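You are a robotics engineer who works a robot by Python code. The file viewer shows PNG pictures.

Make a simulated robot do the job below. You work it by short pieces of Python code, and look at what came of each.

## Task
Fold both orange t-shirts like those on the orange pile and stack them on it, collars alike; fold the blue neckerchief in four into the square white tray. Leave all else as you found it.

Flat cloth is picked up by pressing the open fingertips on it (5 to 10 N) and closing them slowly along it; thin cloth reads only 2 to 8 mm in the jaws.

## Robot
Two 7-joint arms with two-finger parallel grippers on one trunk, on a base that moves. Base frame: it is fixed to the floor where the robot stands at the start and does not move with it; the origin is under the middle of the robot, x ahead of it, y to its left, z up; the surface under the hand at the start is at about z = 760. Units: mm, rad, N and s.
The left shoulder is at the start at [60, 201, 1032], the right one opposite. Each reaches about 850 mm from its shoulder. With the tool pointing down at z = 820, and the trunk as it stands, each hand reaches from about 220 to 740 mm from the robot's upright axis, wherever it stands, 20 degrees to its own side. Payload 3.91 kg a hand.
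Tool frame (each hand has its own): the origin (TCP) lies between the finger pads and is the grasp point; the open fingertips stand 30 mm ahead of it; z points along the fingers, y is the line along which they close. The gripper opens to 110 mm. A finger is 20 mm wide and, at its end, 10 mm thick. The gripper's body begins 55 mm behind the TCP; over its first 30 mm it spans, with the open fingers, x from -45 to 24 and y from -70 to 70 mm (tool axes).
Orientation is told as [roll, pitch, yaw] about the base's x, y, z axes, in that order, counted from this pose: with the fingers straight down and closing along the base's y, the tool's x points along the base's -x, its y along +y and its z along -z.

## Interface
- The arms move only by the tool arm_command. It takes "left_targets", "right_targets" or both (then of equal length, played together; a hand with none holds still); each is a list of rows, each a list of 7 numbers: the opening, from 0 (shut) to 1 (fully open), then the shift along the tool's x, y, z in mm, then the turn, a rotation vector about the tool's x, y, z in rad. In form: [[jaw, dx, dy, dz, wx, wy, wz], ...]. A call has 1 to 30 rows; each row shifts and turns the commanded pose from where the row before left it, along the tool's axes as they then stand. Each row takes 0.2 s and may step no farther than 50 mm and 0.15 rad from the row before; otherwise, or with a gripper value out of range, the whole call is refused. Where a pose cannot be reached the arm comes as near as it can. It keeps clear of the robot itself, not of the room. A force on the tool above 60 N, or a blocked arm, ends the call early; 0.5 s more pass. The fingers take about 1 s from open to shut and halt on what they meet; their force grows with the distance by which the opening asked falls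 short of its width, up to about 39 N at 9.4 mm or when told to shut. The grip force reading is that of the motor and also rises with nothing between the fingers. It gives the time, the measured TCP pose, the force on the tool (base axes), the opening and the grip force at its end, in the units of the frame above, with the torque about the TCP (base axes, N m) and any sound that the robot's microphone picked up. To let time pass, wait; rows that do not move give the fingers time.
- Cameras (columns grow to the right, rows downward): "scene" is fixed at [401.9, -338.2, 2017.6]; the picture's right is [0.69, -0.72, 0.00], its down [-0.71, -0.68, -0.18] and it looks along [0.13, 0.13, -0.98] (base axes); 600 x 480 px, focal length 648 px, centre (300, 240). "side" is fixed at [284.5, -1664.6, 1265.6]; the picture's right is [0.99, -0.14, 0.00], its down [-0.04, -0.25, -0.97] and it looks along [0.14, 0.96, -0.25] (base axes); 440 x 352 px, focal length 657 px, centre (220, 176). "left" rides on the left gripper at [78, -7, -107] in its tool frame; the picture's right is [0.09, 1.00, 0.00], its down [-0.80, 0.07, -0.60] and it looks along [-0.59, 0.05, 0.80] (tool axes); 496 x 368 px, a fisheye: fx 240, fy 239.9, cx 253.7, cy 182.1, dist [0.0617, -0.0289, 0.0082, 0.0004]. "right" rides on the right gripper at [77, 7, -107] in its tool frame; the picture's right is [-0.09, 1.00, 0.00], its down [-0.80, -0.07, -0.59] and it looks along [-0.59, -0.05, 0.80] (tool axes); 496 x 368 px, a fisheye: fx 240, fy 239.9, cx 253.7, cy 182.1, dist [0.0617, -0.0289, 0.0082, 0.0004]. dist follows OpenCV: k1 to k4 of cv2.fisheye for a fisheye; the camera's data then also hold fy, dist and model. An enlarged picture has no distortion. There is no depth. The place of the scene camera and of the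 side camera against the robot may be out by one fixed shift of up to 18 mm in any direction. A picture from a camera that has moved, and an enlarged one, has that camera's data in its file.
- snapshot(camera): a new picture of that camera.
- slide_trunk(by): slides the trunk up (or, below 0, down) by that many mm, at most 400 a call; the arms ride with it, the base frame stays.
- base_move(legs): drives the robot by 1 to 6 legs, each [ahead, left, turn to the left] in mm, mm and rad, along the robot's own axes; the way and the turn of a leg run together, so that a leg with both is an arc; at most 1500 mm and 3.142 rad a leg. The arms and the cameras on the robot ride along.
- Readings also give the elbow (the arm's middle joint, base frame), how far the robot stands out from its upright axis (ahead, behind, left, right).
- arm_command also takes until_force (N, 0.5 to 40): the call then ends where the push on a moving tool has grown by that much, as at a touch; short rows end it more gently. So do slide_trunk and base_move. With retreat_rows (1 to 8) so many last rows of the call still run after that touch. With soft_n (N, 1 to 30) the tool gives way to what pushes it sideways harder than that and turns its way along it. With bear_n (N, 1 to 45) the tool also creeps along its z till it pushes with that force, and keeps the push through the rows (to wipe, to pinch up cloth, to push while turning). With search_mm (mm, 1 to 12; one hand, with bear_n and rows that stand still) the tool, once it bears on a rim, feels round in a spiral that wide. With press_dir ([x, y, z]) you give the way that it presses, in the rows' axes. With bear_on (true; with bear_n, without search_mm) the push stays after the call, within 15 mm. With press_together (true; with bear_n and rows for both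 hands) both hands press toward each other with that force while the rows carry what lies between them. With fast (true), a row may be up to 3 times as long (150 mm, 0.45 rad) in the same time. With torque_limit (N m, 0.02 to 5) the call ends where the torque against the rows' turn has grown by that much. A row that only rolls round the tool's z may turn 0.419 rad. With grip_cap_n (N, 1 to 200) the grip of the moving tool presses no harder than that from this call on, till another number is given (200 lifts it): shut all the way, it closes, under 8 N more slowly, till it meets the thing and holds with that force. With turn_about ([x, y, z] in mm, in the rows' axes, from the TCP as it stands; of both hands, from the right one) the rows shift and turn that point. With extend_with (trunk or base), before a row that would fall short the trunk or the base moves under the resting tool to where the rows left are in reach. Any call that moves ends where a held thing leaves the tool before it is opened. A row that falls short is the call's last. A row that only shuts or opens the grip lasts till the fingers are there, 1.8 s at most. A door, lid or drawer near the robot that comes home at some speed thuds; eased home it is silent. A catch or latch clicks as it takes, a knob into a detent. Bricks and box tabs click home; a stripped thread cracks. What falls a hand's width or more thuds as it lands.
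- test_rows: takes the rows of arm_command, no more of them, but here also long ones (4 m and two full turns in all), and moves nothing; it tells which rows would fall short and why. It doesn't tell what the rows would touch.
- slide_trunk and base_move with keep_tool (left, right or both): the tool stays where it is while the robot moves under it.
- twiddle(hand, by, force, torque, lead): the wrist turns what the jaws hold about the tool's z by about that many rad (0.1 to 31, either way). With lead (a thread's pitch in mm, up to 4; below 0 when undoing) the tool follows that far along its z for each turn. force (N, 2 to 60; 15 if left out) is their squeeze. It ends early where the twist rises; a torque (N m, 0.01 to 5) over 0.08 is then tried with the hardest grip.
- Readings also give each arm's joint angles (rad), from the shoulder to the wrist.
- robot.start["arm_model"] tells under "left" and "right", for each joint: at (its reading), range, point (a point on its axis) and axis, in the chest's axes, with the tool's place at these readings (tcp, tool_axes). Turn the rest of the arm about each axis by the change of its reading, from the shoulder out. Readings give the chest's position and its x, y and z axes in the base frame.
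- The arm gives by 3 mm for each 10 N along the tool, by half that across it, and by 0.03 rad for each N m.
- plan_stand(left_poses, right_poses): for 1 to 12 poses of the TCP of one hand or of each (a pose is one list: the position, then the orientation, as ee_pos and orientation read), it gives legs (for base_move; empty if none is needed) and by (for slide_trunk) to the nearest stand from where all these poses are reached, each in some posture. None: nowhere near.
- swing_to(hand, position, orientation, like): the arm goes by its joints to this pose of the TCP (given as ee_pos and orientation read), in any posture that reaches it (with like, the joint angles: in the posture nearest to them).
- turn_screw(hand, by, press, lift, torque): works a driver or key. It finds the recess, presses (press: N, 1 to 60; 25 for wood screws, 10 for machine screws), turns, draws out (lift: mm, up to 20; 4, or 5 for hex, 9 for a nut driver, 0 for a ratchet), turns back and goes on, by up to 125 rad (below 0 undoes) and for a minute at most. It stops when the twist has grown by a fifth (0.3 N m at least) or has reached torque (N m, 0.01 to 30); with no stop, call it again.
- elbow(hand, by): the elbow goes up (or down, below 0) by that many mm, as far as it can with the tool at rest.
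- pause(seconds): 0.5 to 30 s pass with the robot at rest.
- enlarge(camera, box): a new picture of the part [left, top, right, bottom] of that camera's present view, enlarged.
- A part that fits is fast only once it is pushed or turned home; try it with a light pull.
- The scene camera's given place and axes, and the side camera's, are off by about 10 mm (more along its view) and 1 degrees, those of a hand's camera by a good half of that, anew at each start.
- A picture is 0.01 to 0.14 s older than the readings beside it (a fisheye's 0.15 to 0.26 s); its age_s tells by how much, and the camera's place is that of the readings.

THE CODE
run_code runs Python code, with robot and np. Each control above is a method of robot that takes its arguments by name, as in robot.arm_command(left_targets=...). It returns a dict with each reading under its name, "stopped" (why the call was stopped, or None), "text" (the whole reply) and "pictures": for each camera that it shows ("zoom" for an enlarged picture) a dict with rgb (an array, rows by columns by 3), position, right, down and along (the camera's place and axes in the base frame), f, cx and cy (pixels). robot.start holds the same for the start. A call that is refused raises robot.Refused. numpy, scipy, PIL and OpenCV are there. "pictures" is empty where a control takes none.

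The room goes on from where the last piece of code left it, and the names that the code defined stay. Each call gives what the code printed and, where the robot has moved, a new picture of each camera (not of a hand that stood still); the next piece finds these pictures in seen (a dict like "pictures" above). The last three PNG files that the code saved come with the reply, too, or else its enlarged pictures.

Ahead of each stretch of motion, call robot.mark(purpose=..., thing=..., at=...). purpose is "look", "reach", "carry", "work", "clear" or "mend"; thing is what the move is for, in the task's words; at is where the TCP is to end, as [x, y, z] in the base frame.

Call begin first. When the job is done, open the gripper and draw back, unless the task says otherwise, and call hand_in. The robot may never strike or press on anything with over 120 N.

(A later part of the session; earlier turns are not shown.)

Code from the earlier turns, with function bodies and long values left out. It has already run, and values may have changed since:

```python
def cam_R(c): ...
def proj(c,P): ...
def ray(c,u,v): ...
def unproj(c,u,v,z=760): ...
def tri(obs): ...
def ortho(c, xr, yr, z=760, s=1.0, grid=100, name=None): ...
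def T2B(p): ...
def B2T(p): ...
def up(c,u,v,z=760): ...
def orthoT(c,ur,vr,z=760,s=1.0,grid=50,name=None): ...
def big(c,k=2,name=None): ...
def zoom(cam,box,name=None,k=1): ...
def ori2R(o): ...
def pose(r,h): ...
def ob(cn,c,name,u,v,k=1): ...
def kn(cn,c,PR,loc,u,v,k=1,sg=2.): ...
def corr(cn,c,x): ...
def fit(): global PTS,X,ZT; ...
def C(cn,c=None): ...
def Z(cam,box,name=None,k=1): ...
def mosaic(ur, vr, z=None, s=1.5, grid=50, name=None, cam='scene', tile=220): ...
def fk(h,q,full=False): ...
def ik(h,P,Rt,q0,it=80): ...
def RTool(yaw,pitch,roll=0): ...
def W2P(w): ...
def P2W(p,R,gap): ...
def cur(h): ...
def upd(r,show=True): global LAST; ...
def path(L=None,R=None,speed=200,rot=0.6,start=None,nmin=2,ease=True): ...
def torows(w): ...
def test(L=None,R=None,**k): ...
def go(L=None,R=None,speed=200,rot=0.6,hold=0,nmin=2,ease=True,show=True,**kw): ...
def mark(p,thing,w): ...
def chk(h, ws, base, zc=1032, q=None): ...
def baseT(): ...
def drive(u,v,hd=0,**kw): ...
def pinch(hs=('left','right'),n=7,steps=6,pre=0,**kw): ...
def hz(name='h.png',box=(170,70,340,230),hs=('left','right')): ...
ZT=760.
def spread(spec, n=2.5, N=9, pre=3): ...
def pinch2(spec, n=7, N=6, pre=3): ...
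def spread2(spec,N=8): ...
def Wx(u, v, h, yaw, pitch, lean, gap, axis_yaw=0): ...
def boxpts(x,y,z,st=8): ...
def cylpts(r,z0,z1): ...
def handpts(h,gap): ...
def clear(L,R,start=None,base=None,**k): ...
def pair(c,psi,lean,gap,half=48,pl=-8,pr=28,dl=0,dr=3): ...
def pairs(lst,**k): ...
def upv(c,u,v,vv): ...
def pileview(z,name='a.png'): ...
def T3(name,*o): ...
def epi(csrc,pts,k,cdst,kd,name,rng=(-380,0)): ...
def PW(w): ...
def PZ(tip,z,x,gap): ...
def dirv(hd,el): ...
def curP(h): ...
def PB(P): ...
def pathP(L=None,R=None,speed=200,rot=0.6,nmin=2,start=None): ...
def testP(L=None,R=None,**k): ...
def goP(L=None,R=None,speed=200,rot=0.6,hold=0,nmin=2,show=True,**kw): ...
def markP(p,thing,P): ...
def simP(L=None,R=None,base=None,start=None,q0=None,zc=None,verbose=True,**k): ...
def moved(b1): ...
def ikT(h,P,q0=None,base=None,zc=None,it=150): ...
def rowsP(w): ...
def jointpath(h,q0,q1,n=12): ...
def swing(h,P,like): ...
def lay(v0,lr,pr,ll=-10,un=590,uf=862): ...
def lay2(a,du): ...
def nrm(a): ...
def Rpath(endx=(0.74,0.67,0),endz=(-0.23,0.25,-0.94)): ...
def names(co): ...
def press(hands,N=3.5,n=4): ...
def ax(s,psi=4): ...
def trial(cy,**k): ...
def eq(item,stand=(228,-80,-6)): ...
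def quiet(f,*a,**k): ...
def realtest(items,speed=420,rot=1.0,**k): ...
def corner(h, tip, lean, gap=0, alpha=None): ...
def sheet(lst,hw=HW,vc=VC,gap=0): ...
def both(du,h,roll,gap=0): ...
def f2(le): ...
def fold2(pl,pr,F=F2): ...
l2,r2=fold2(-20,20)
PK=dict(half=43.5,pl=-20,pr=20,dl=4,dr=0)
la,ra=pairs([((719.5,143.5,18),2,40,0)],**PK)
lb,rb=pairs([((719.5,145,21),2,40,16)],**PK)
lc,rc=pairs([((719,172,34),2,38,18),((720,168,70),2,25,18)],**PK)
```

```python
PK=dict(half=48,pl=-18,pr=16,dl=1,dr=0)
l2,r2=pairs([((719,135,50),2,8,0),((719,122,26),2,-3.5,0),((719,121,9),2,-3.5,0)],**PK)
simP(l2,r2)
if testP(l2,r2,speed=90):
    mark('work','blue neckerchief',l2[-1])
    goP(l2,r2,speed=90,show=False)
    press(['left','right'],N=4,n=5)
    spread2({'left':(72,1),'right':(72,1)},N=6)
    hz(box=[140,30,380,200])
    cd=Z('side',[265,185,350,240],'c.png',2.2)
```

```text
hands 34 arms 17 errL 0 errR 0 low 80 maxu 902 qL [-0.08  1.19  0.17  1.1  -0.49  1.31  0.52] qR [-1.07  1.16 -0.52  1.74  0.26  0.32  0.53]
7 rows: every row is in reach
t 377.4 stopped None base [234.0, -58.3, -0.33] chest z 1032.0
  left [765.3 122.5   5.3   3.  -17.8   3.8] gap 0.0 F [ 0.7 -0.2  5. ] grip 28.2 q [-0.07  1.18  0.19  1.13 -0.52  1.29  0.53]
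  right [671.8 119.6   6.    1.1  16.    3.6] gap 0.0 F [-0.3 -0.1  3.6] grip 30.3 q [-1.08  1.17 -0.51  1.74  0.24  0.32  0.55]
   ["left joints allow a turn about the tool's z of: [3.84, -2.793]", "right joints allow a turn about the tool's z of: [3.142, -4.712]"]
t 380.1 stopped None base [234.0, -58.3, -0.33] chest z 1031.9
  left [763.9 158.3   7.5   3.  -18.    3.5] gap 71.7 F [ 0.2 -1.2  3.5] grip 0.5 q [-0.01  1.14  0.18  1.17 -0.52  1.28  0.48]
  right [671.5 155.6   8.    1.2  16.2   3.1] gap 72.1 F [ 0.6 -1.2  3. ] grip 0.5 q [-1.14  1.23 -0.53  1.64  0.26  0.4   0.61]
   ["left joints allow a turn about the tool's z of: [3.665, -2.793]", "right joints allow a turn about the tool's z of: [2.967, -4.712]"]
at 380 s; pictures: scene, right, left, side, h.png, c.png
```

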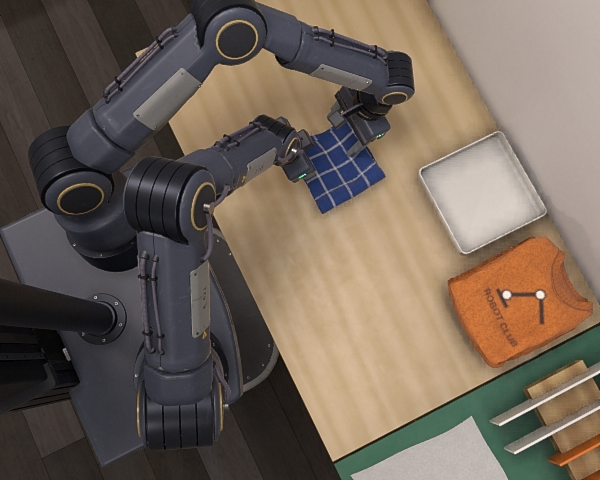

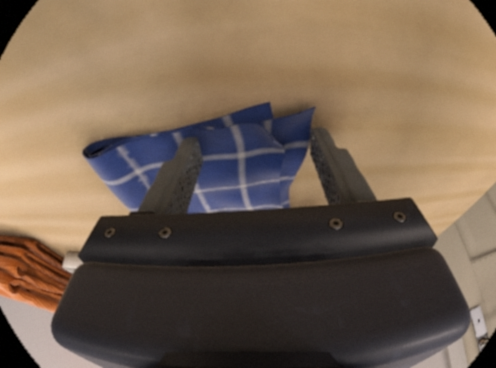

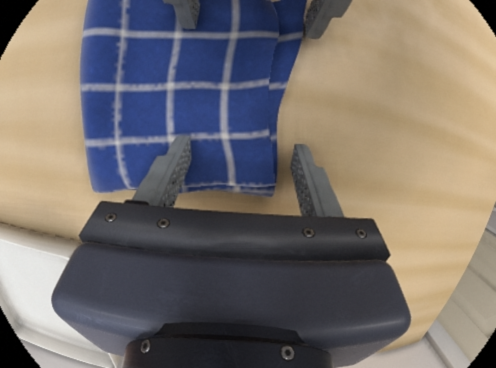

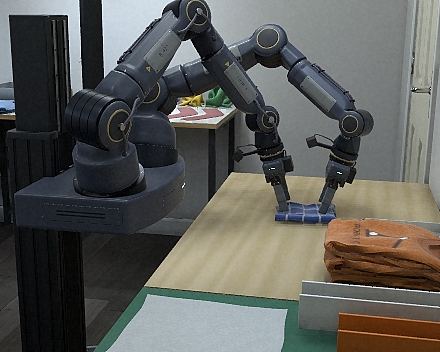

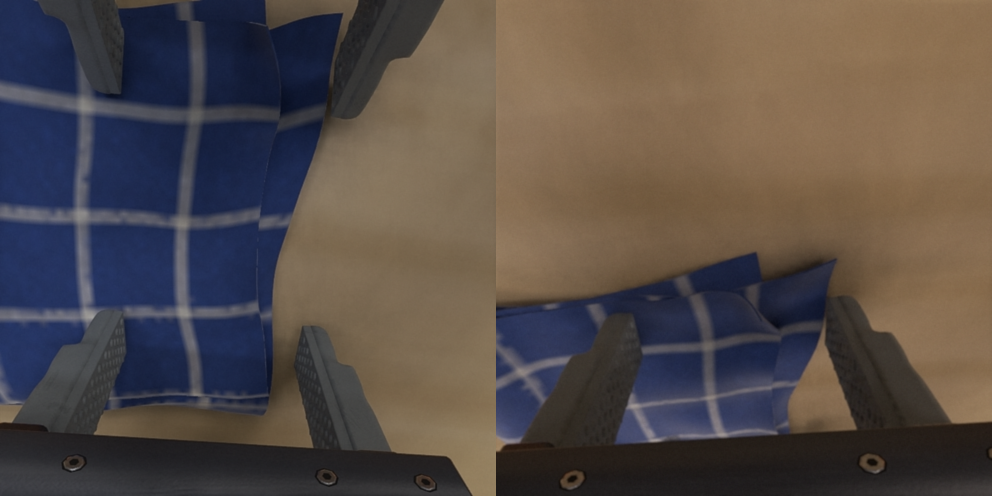

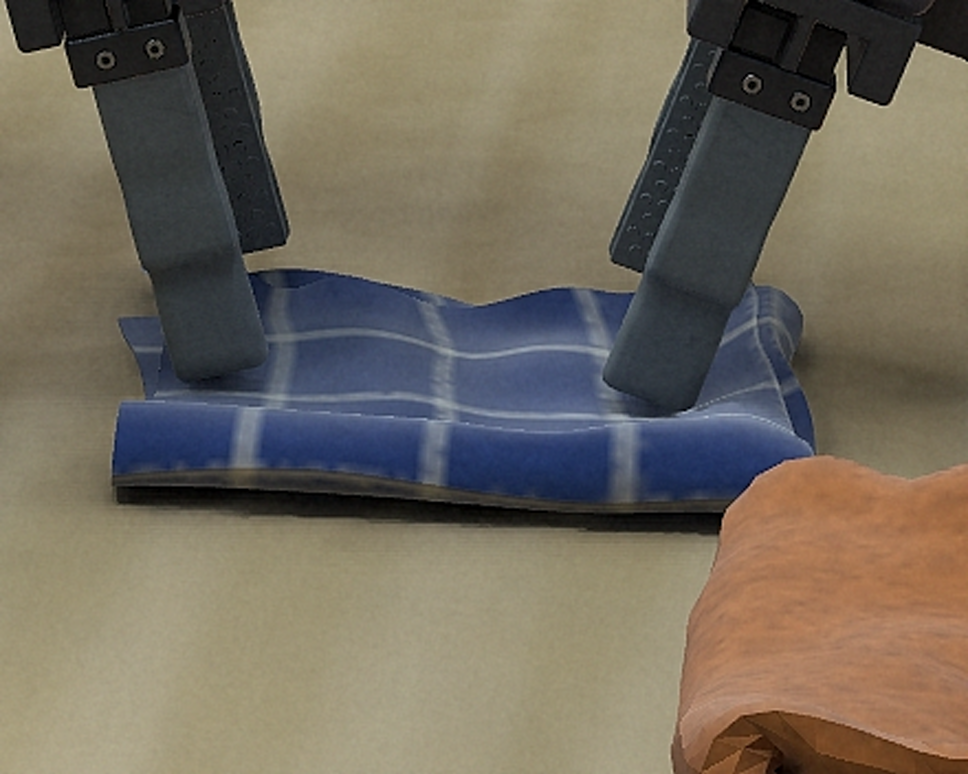

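```python
PK=dict(half=46,pl=-18,pr=18,dl=0,dr=0)
l2,r2=pairs([((718,152,34),2,-3.5,70),((724,95,58),2,-4,45),((728,50,45),3,-5,30)],**PK)
simP(l2,r2)
if testP(l2,r2,speed=120):
    mark('reach','fold edge of the blue neckerchief',l2[-1])
    goP(l2,r2,speed=120)
    cl=Z('left',[170,0,440,220],None); cr=Z('right',[180,30,440,210],None)
    orthoT(cl,(630,830),(10,210),ZT+9,4.5,10,'a.png')
    orthoT(cr,(630,830),(10,210),ZT+9,4.5,10,'b.png')
    mosaic((840,1060),(-185,40),z=763,s=4,grid=20,name='m.png')
```

```text
hands 31 arms 52 errL 0 errR 0 low 78 maxu 907 qL [-0.22  1.25  0.21  0.93 -0.47  1.45  0.62] qR [-0.95  0.95 -0.52  1.93  0.18  0.23  0.4 ]
7 rows: every row is in reach
t 382.5 stopped None base [234.0, -58.3, -0.33] chest z 1031.9
  left [773.3  52.6  42.6   4.7 -17.9   5.9] gap 29.6 F [-0.1 -0.3  0.4] grip 0.1 q [-0.23  1.24  0.18  0.96 -0.46  1.44  0.63]
  right [681.2  47.3  43.3   1.2  17.7   5.9] gap 29.9 F [ 0.7 -0.5  0.5] grip 0.1 q [-0.95  0.95 -0.51  1.94  0.17  0.22  0.4 ]
   ["left joints allow a turn about the tool's z of: [3.84, -2.793]", "right joints allow a turn about the tool's z of: [3.491, -4.538]"]
at 382 s; pictures: scene, right, left, side, a.png, b.png, m.png
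```

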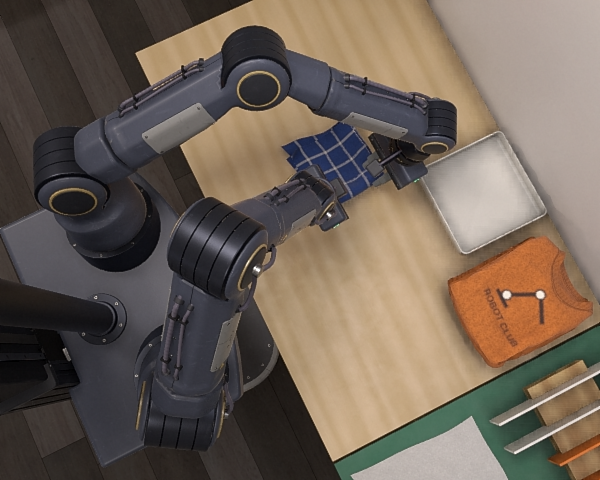

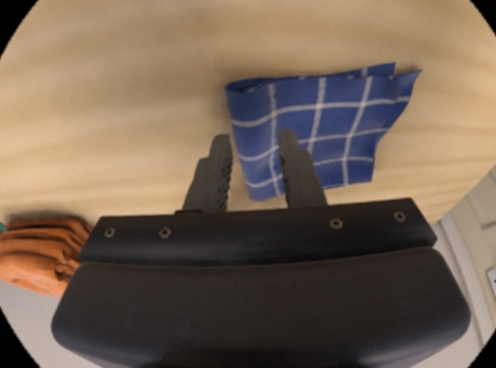

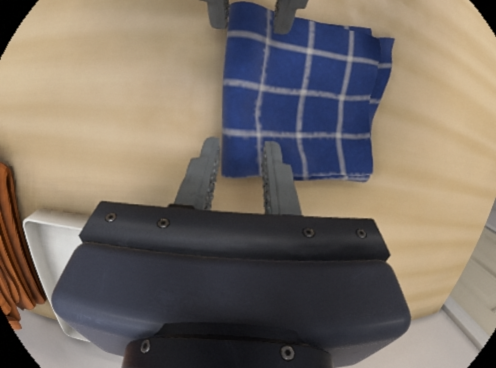

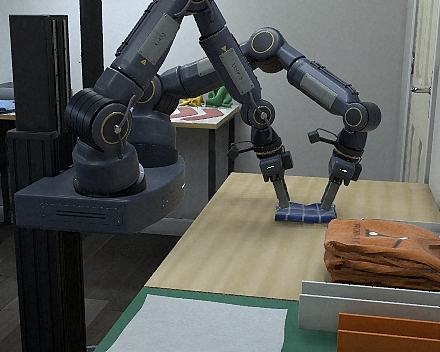

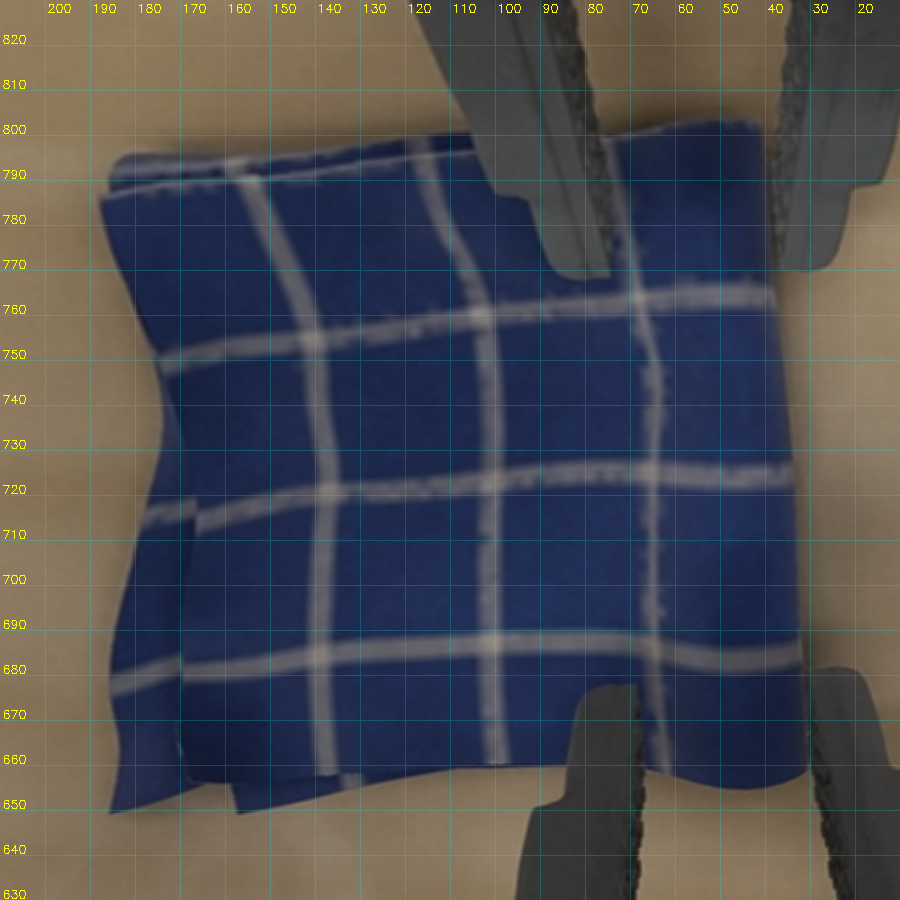

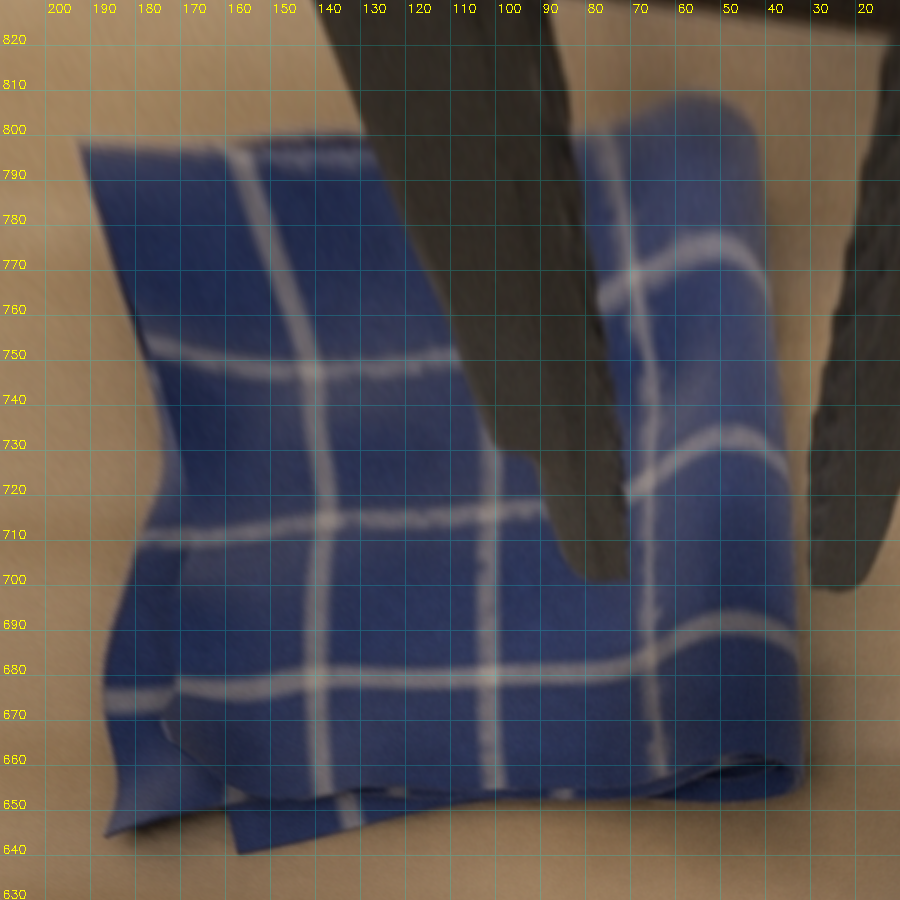

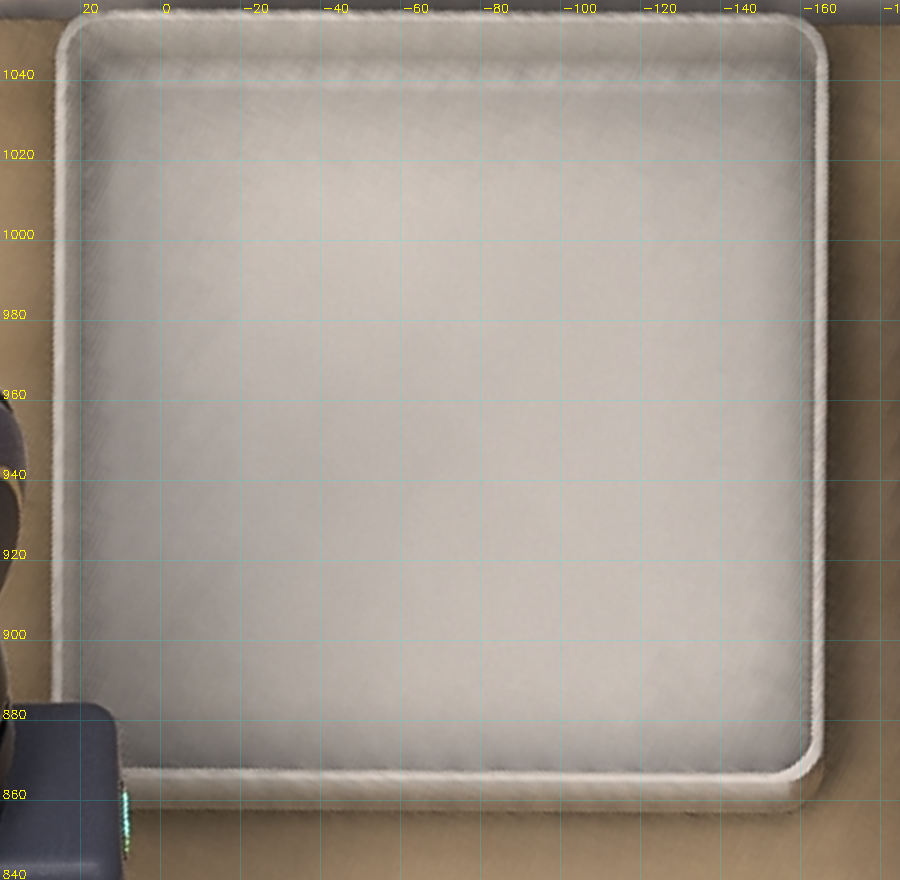

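```python
PK=dict(half=46,pl=-18,pr=18,dl=0,dr=0)
gN=[((727,47.7,6.5),4,-5,30),((726,61,6.5),4,-5,0)]
cyN=[((724,78,55),4,3,0),((724,105,130),10,15,0),((790,70,190),42,34,0),((900,-30,200),78,42,0),((1000,-72.5,175),90,42,0)]
layN=[((1012,-72.5,135),90,42,0),((985,-72.5,100),90,41,0),((935,-72.5,55),90,39,0),((902,-72.5,27),90,38,0),((870,-72.5,68),90,38,14)]
l2,r2=pairs(gN+cyN+layN,**PK)
simP(l2,r2)
ok=testP(l2,r2,speed=260,rot=0.8)
l2,r2=pairs(gN[:1],**PK)
if ok and testP(l2,r2):
    mark('reach','fold edge of the blue neckerchief',l2[-1])
    goP(l2,r2,speed=60,show=True)
    pinch2({'left':1,'right':1},n=5,N=5)
    hz()
    cd=Z('side',[265,185,350,240],'c.png',2.2)
```

```text
hands 30 arms 51 errL 0 errR 0 low 48 maxu 1021 qL [-0.53  1.06 -0.27  1.52  0.08 -0.01  1.73] qR [ 0.14  0.83  0.12  1.68 -0.62  0.02 -1.26]
21 rows: every row is in reach
2 rows: every row is in reach
t 383.8 stopped None base [234.0, -58.3, -0.33] chest z 1031.9
  left [773.5  51.3   6.7   5.5 -18.    5.2] gap 29.6 F [0.1 0.  0.6] grip 0.0 q [-0.21  1.3   0.17  0.95 -0.46  1.37  0.63]
  right [681.1  44.1   5.8   2.   18.1   5.6] gap 29.9 F [ 0.8 -0.5  0.5] grip 0.0 q [-0.89  1.03 -0.46  1.94  0.17  0.11  0.39]
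   ["left joints allow a turn about the tool's z of: [3.84, -2.618]", "right joints allow a turn about the tool's z of: [3.665, -4.712]"]
t 386.7 stopped None base [234.0, -58.3, -0.33] chest z 1031.9
  left [770.9  63.7   7.1   5.3 -18.    5.1] gap 7.1 F [-1.  -2.   6.7] grip 22.1 q [-0.19  1.27  0.17  0.99 -0.46  1.35  0.62]
  right [682.5  58.2   6.8   2.   18.2   5.5] gap 2.7 F [ 1.9 -1.3  4.8] grip 38.1 q [-0.92  1.06 -0.47  1.9   0.18  0.14  0.41]
   ["left joints allow a turn about the tool's z of: [3.84, -2.793]", "right joints allow a turn about the tool's z of: [3.491, -4.712]"]
at 387 s; pictures: scene, right, left, side, h.png, c.png
```

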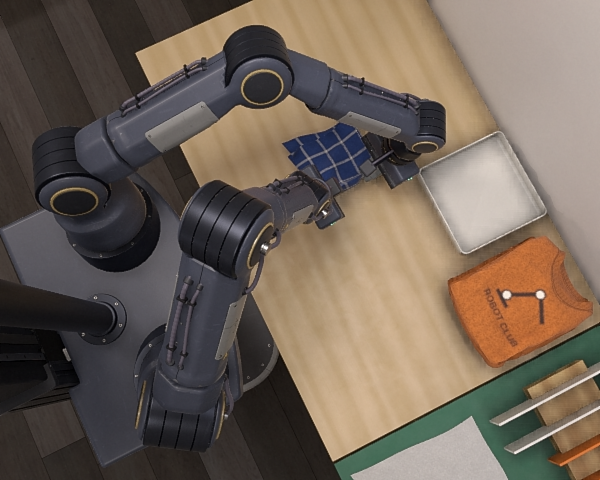

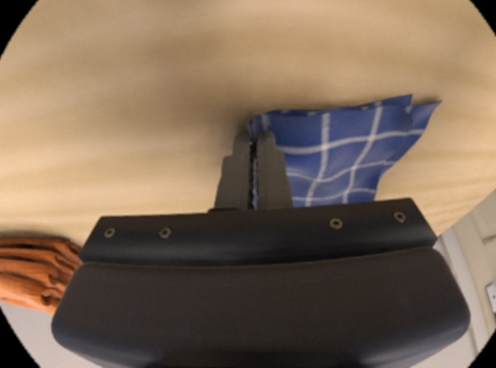

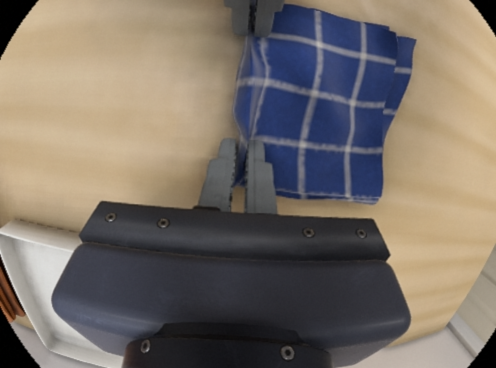

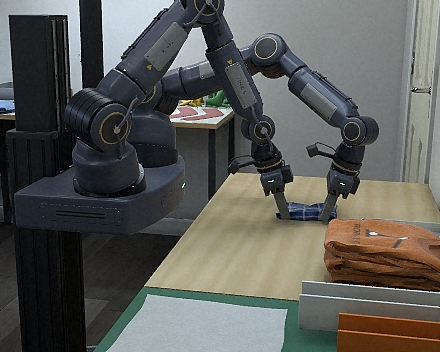

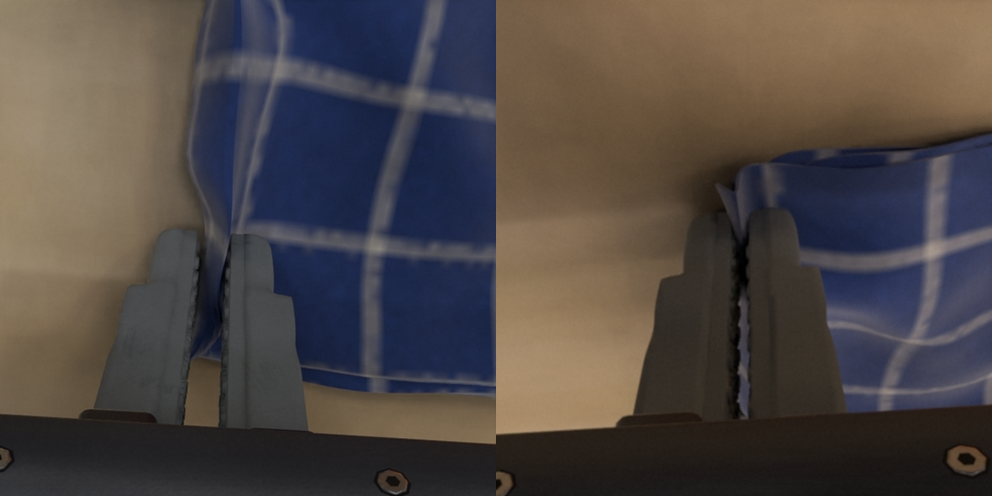

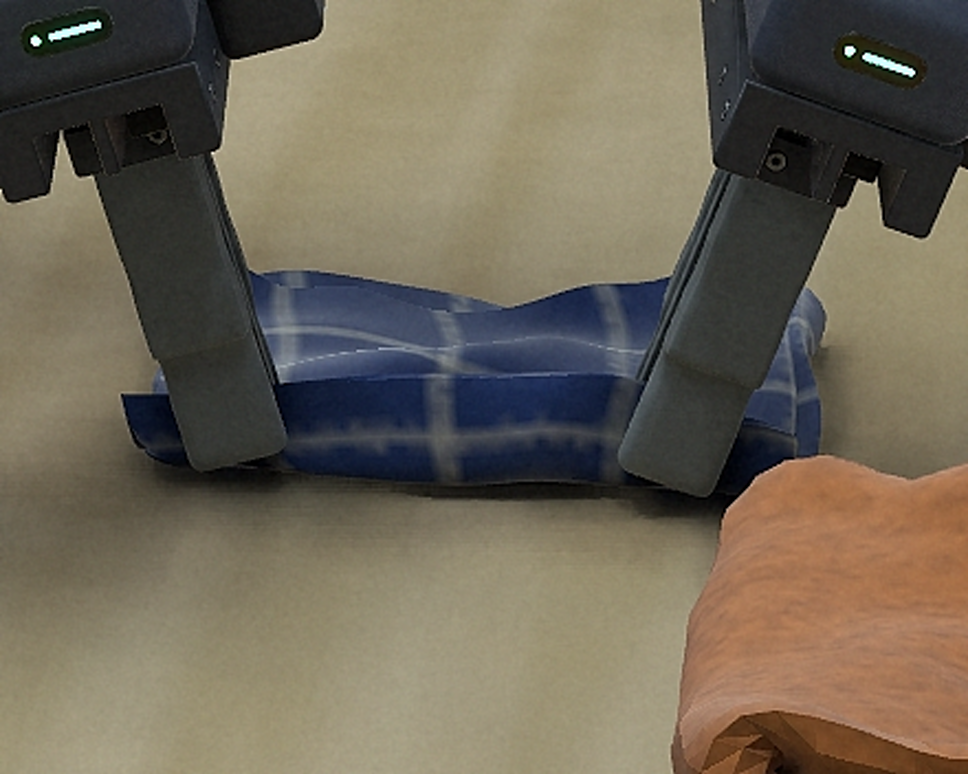

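```python
PK=dict(half=45,pl=-18,pr=18,dl=0,dr=0)
l2,r2=pairs([((725,78,58),4,3,0)],**PK)
if testP(l2,r2):
    mark('carry','blue neckerchief',l2[-1])
    goP(l2,r2,speed=70)
    cr=Z('right',[220,50,400,180],'a.png',2)
    cl=Z('left',[200,0,420,210],'b.png',2)
    cd=Z('side',[265,175,350,235],'c.png',2.2)
```

```text
3 rows: every row is in reach
t 388.3 stopped None base [234.0, -58.3, -0.33] chest z 1031.9
  left [768.7  82.6  54.8   3.  -17.9  -2.9] gap 3.4 F [-2.9 -0.5  0.2] grip 7.5 q [-0.1   1.12  0.22  1.11 -0.4   1.33  0.53]
  right [679.5  75.7  56.3   5.1  17.8  -3.5] gap 2.7 F [ 3.4 -0.2  0.8] grip 38.2 q [-1.17  1.06 -0.65  1.8   0.16  0.43  0.52]
   ["left joints allow a turn about the tool's z of: [3.84, -2.793]", "right joints allow a turn about the tool's z of: [3.142, -4.538]"]
at 388 s; pictures: scene, right, left, side, a.png, b.png, c.png
```

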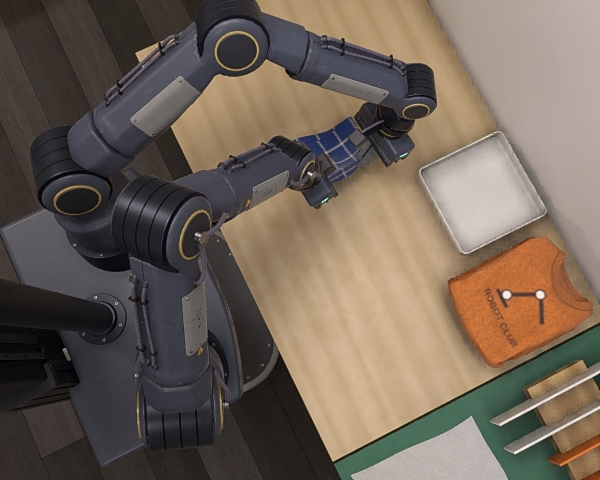

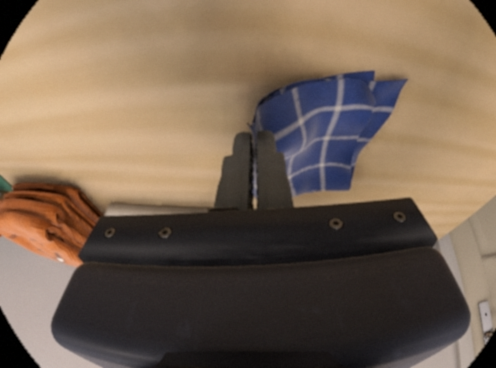

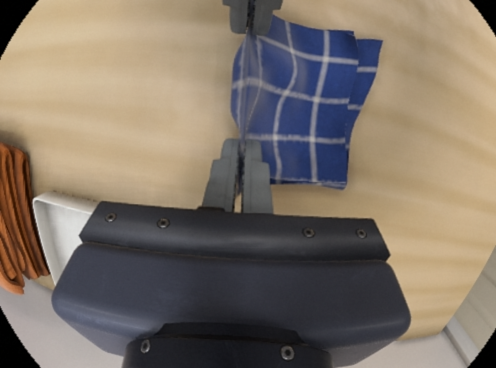

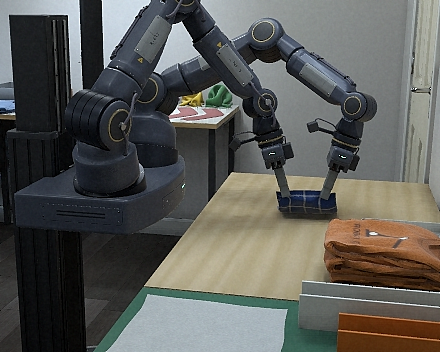

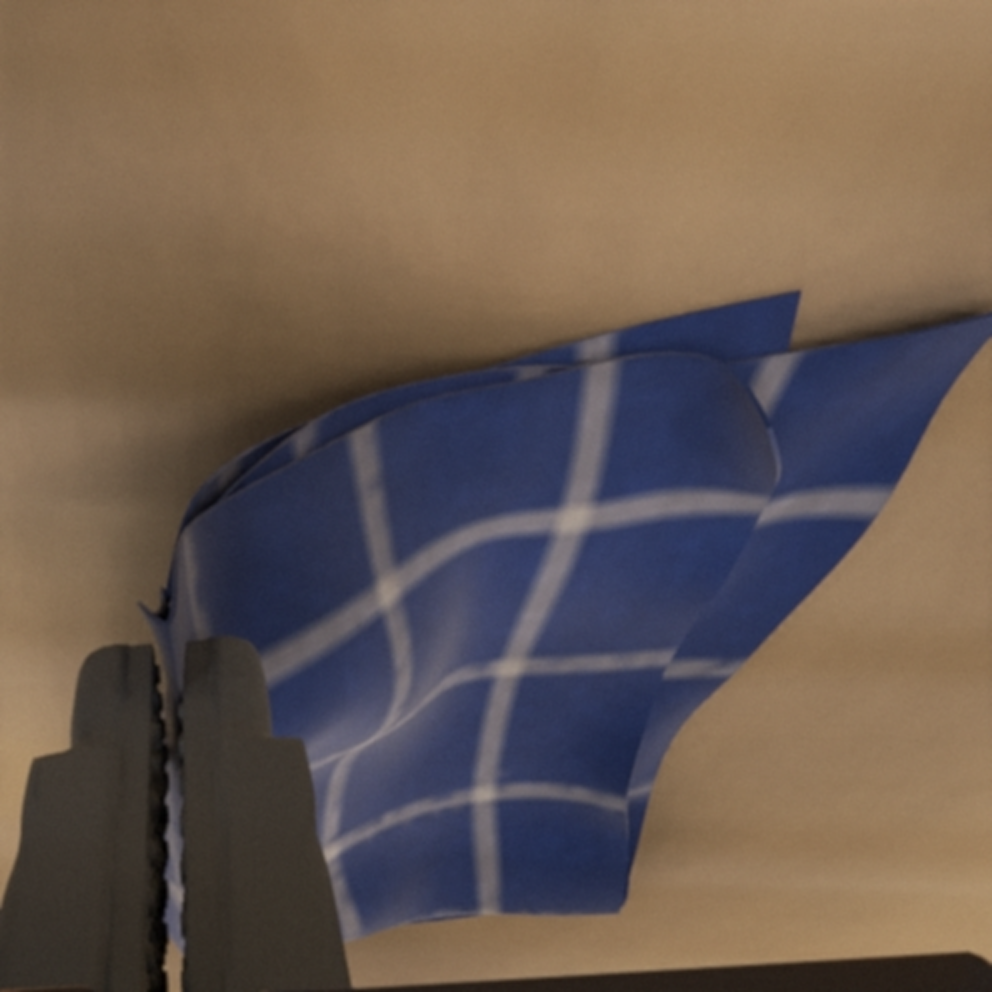

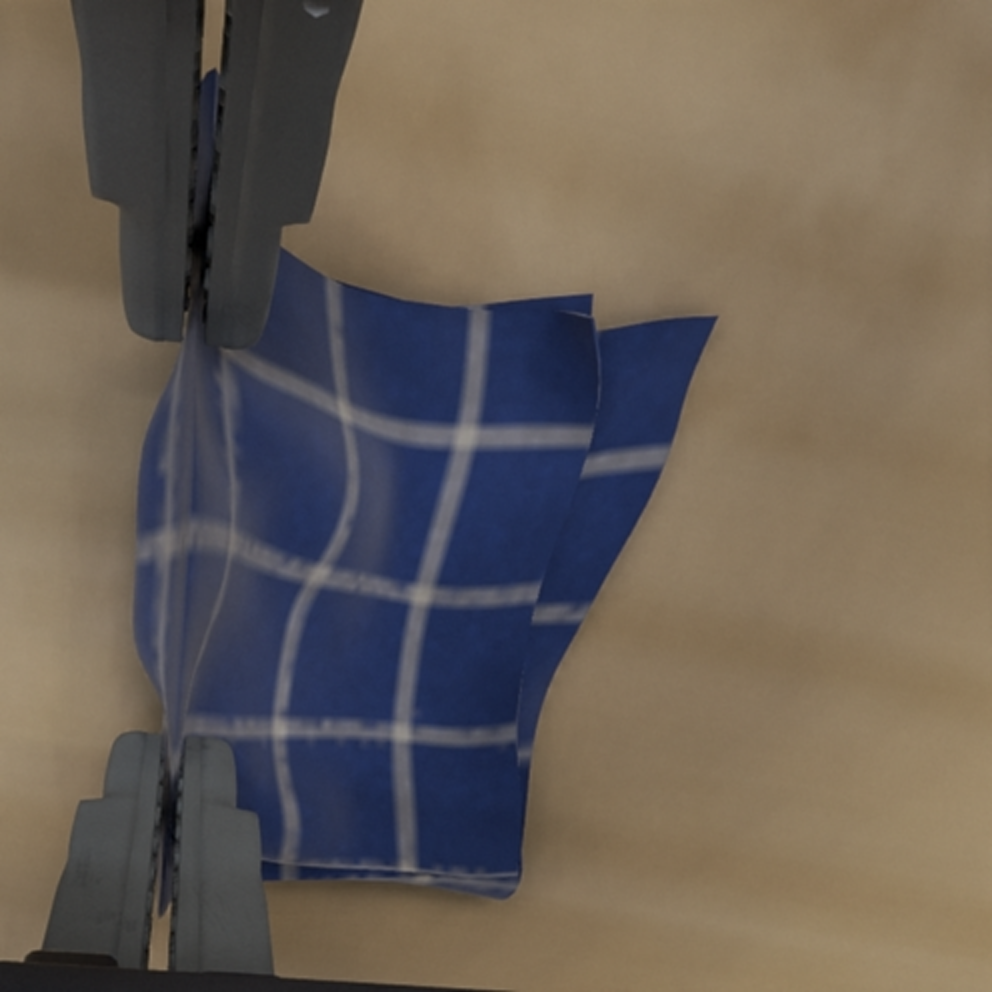

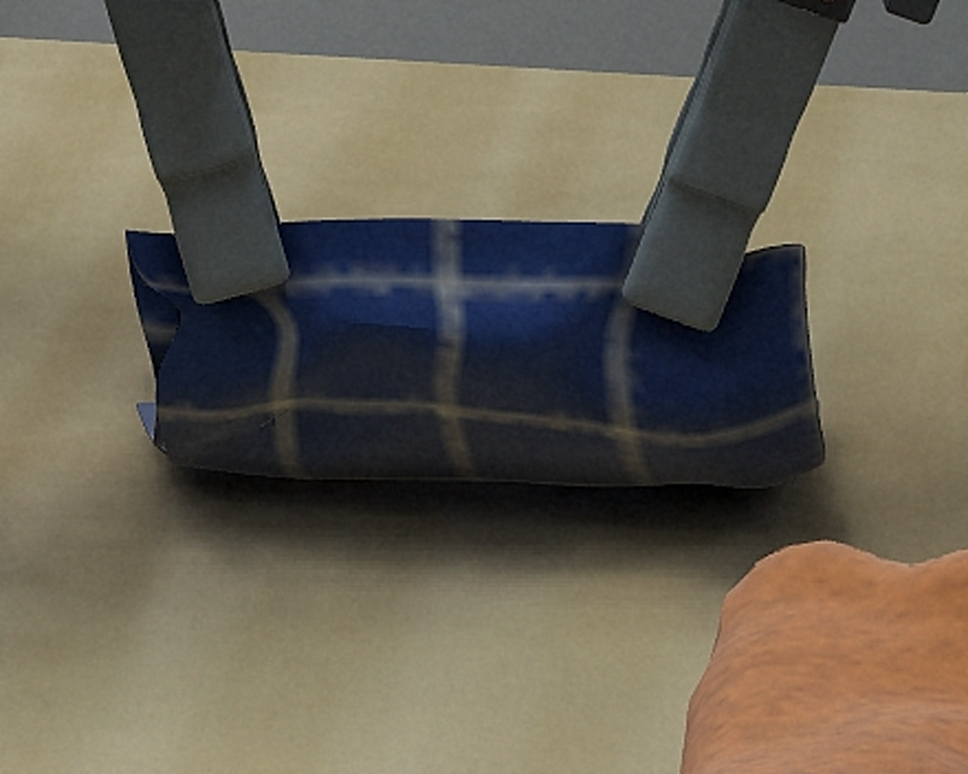

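```python
PK=dict(half=43.5,pl=-18,pr=18,dl=0,dr=0)
cy=[((724,102,130),10,15,0),((790,70,190),42,34,0),((900,-30,205),78,41,0),((995,-72.5,182),90,41,0),((1008,-72.5,150),90,41,0)]
l2,r2=pairs(cy,**PK)
simP(l2,r2)
if testP(l2,r2,speed=170):
    mark('carry','blue neckerchief',l2[-1])
    goP(l2,r2,speed=170)
    cr=Z('right',[220,0,440,200],'a.png',2)
    cl=Z('left',[200,0,420,210],'b.png',2)
    cd=Z('side',[350,130,440,250],'c.png',2.2)
```

```text
hands 26 arms 49 errL 0 errR 0 low 121 maxu 1018 qL [-0.41  1.21 -0.23  0.84  0.03  0.45  1.7 ] qR [ 0.17  1.02  0.39  1.04 -0.53  0.48 -1.49]
20 rows: every row is in reach
t 393.5 stopped None base [234.0, -58.3, -0.33] chest z 1032.7
  left [1009.5  -27.3  152.3   78.2  -13.7  -42.7] gap 3.1 F [ 0.1 -1.1 -0.3] grip 6.6 q [-0.41  1.18 -0.25  0.88  0.06  0.43  1.68]
  right [1008.  -115.7  148.8  101.9   13.7  -42.3] gap 2.4 F [0.5 0.9 0.5] grip 37.9 q [ 0.16  1.01  0.38  1.06 -0.54  0.47 -1.48]
   ["left joints allow a turn about the tool's z of: [5.236, -1.745]", "right joints allow a turn about the tool's z of: [5.411, -1.745]"]
at 395 s; pictures: scene, right, left, side, a.png, b.png, c.png
```

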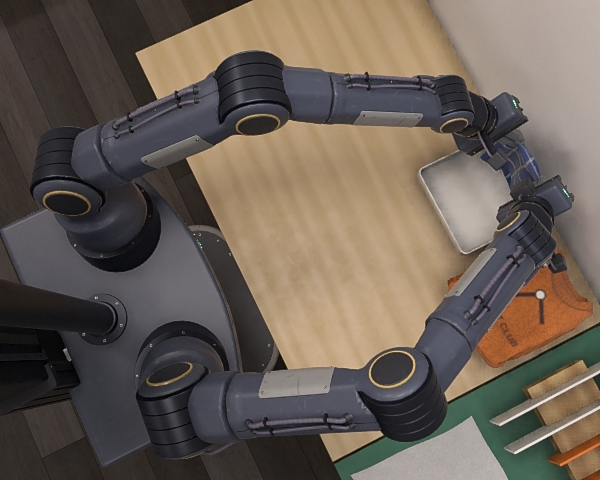

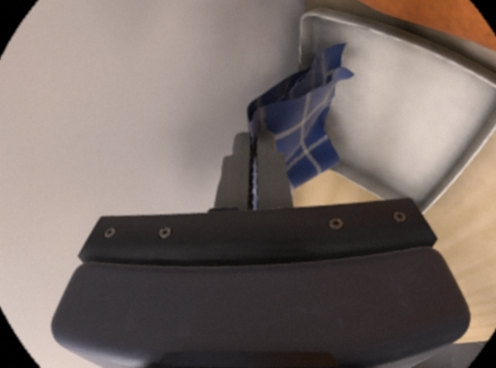

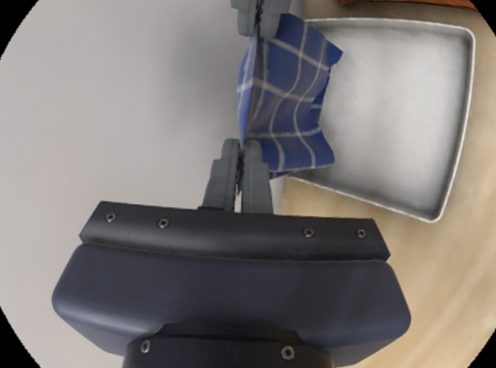

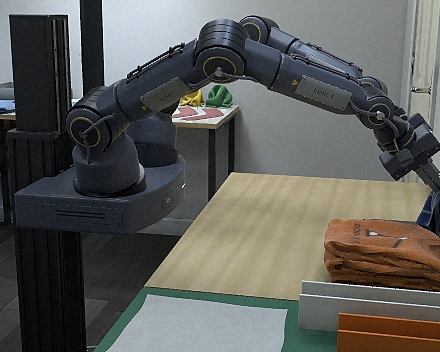

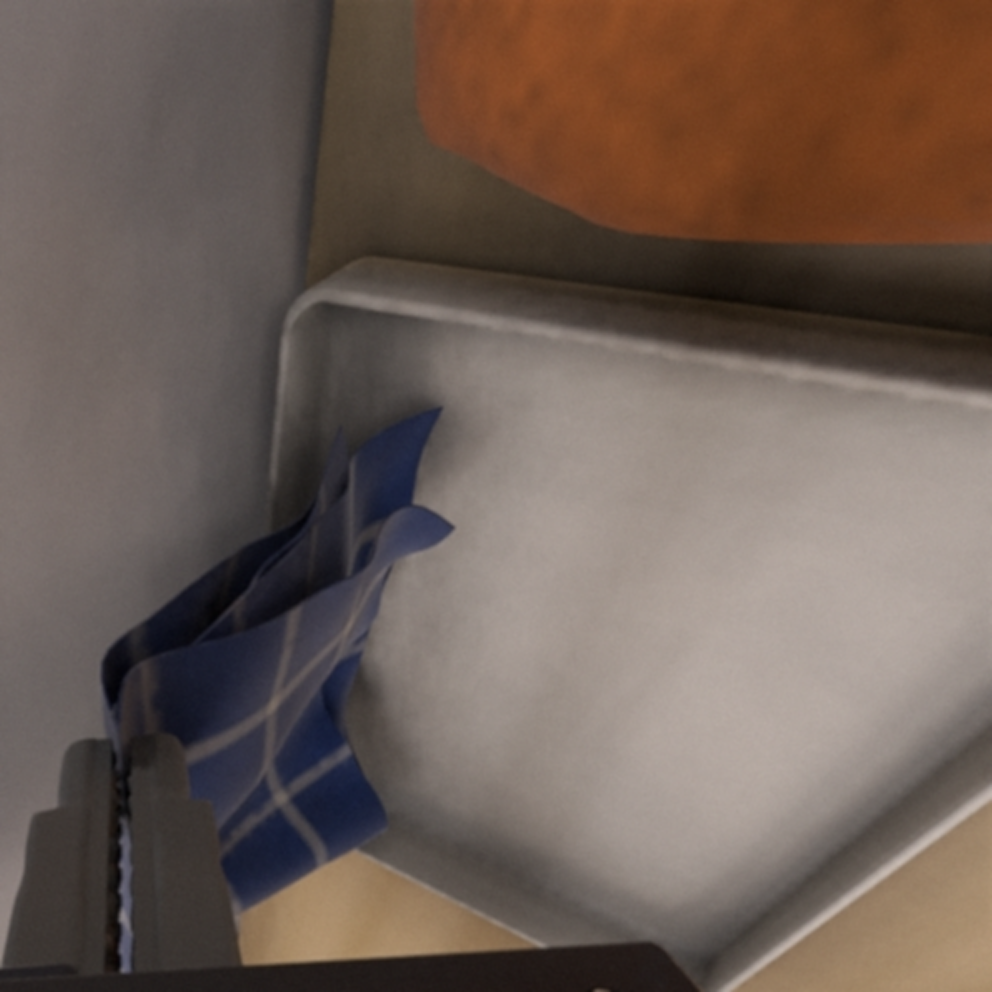

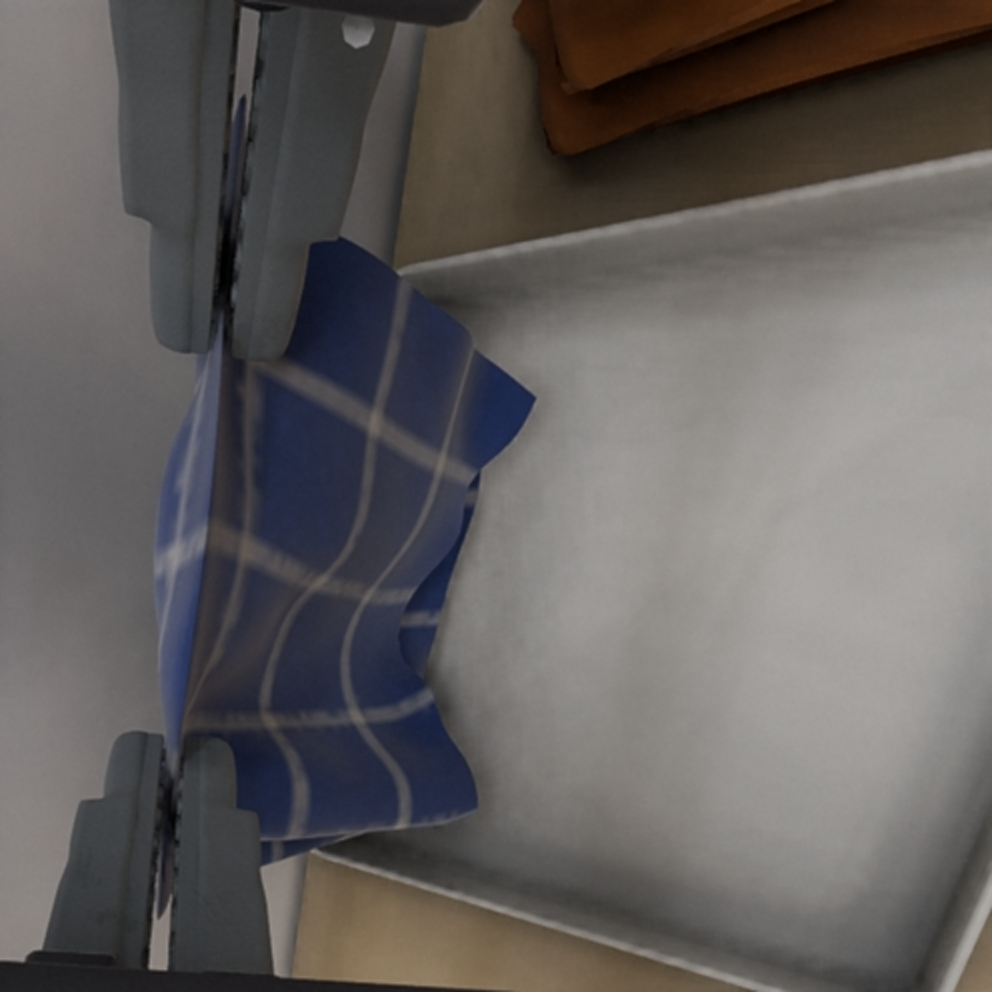

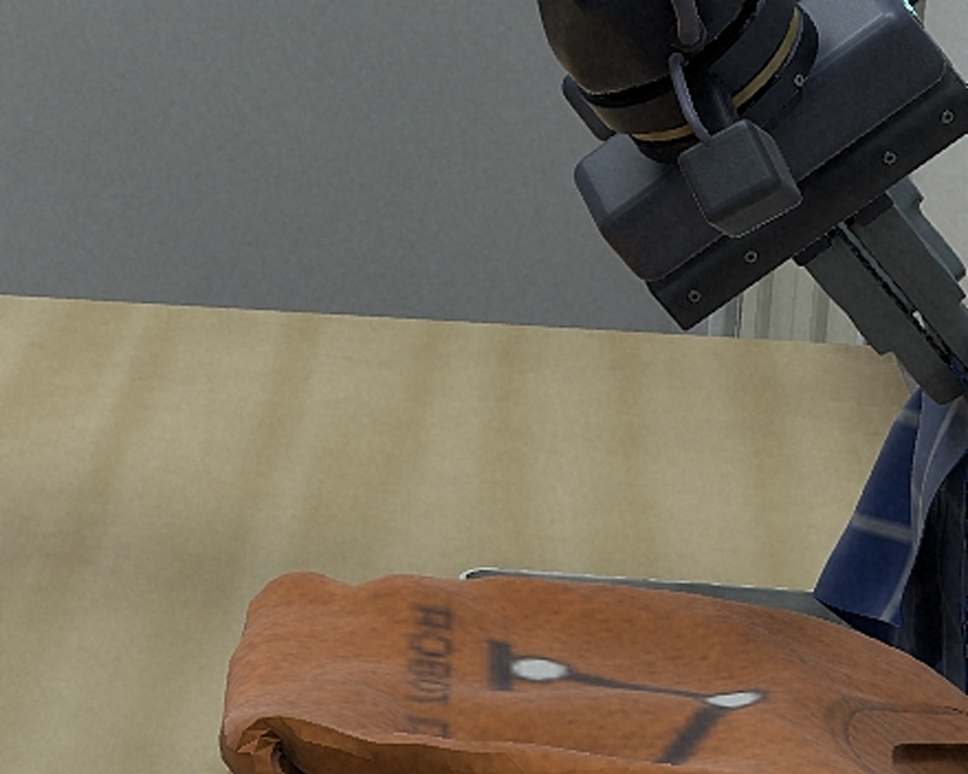

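```python
T3('L4 corner R',(cr,454,528,2),(cl,536,398,2))
T3('L4 corner L',(cr,386,828,2),(cl,477,808,2))
T3('x',(cr,273,708,2),(cl,374,425,2))
T3('L4 corner L side',(cd,815,597,2.2),(cl,477,808,2))
T3('L4 end line',(cr,346,745,2),(cl,432,697,2))
T3('tray corner',(cr,700,985,2),(cl,935,988,2))
cs=Z('scene',[470,120,560,215],'a.png',1.6)
```

```text
L4 corner R [ 988.  -123.7   38. ] [0.3 0.3]
L4 corner L [980.5 -10.   38.6] [0. 0.]
x [1000.3 -104.1  101.2] [0. 0.]
L4 corner L side [979.6  -9.9  37.9] [1.1 1.1]
L4 end line [1002.3  -41.5   39. ] [0.7 0.7]
tray corner [864.8  12.5  21.8] [1. 1.]
at 395 s; pictures: a.png
```

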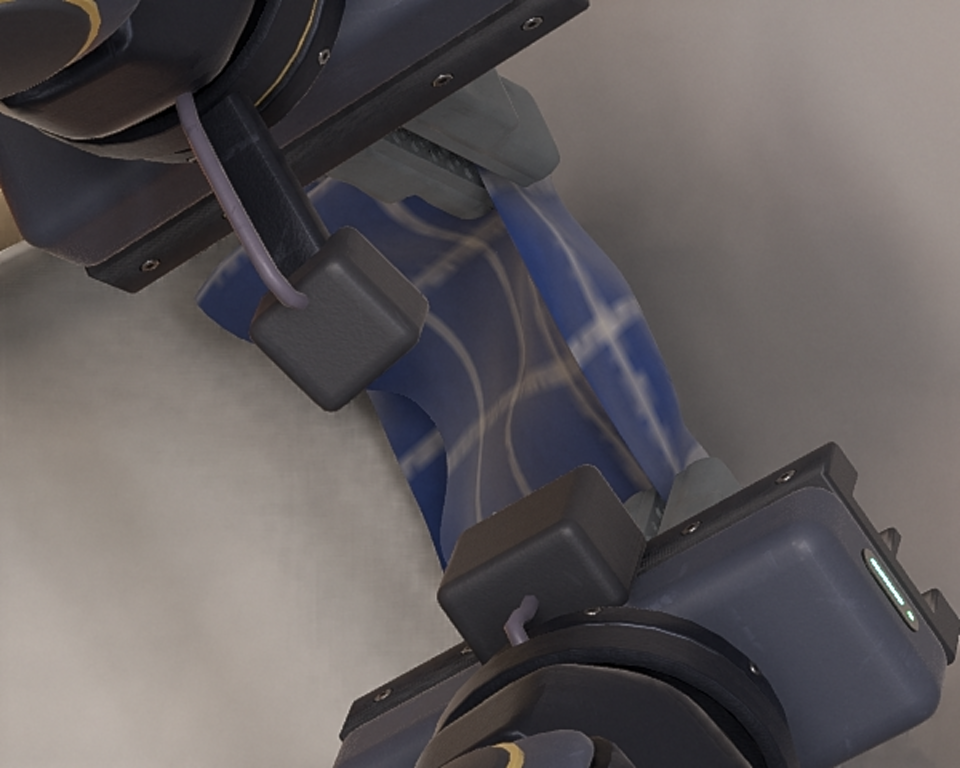

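```python
for u,le in [(1003,30),(1000,25),(995,22),(990,20),(985,18),(975,15)]:
    l2,r2=pairs([((u,-72.5,146),90,le,0)],**PK)
    print(u,le,quiet(testP,l2,r2,speed=80)[1][:130].strip()); simP(l2,r2)
```

```text
1003 30 3 rows: every row is in reach
hands 30 arms 72 errL 0 errR 0 low 165 maxu 1019 qL [-0.38  1.31 -0.23  0.57  0.08  0.8   1.72] qR [ 0.14  1.09  0.41  0.82 -0.48  0.79 -1.51]
1000 25 4 rows: every row is in reach
hands 30 arms 72 errL 0 errR 0 low 165 maxu 1021 qL [-0.35  1.38 -0.23  0.38  0.09  1.    1.74] qR [ 0.11  1.14  0.41  0.7  -0.46  0.95 -1.52]
995 22 4 rows: every row is in reach
hands 30 arms 72 errL 0 errR 0 low 165 maxu 1020 qL [-0.34  1.43 -0.22  0.27  0.1   1.11  1.76] qR [ 0.1   1.16  0.41  0.64 -0.46  1.03 -1.52]
990 20 5 rows: every row is in reach
hands 30 arms 72 errL 0 errR 0 low 165 maxu 1019 qL [-0.34  1.45 -0.22  0.2   0.1   1.18  1.77] qR [ 0.09  1.17  0.41  0.61 -0.45  1.08 -1.51]
985 18 5 rows: every row is in reach
hands 30 arms 72 errL 0 errR 0 low 165 maxu 1019 qL [-0.32  1.5  -0.22  0.09  0.11  1.27  1.79] qR [ 0.08  1.18  0.4   0.58 -0.44  1.13 -1.51]
975 15 5 rows: every row is in reach
hands 30 arms 72 errL 2 errR 0 low 165 maxu 1019 qL [-0.32  1.51 -0.21  0.06  0.11  1.34  1.8 ] qR [ 0.08  1.18  0.4   0.57 -0.43  1.19 -1.5 ]
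at 395 s; pictures: scene, side
```

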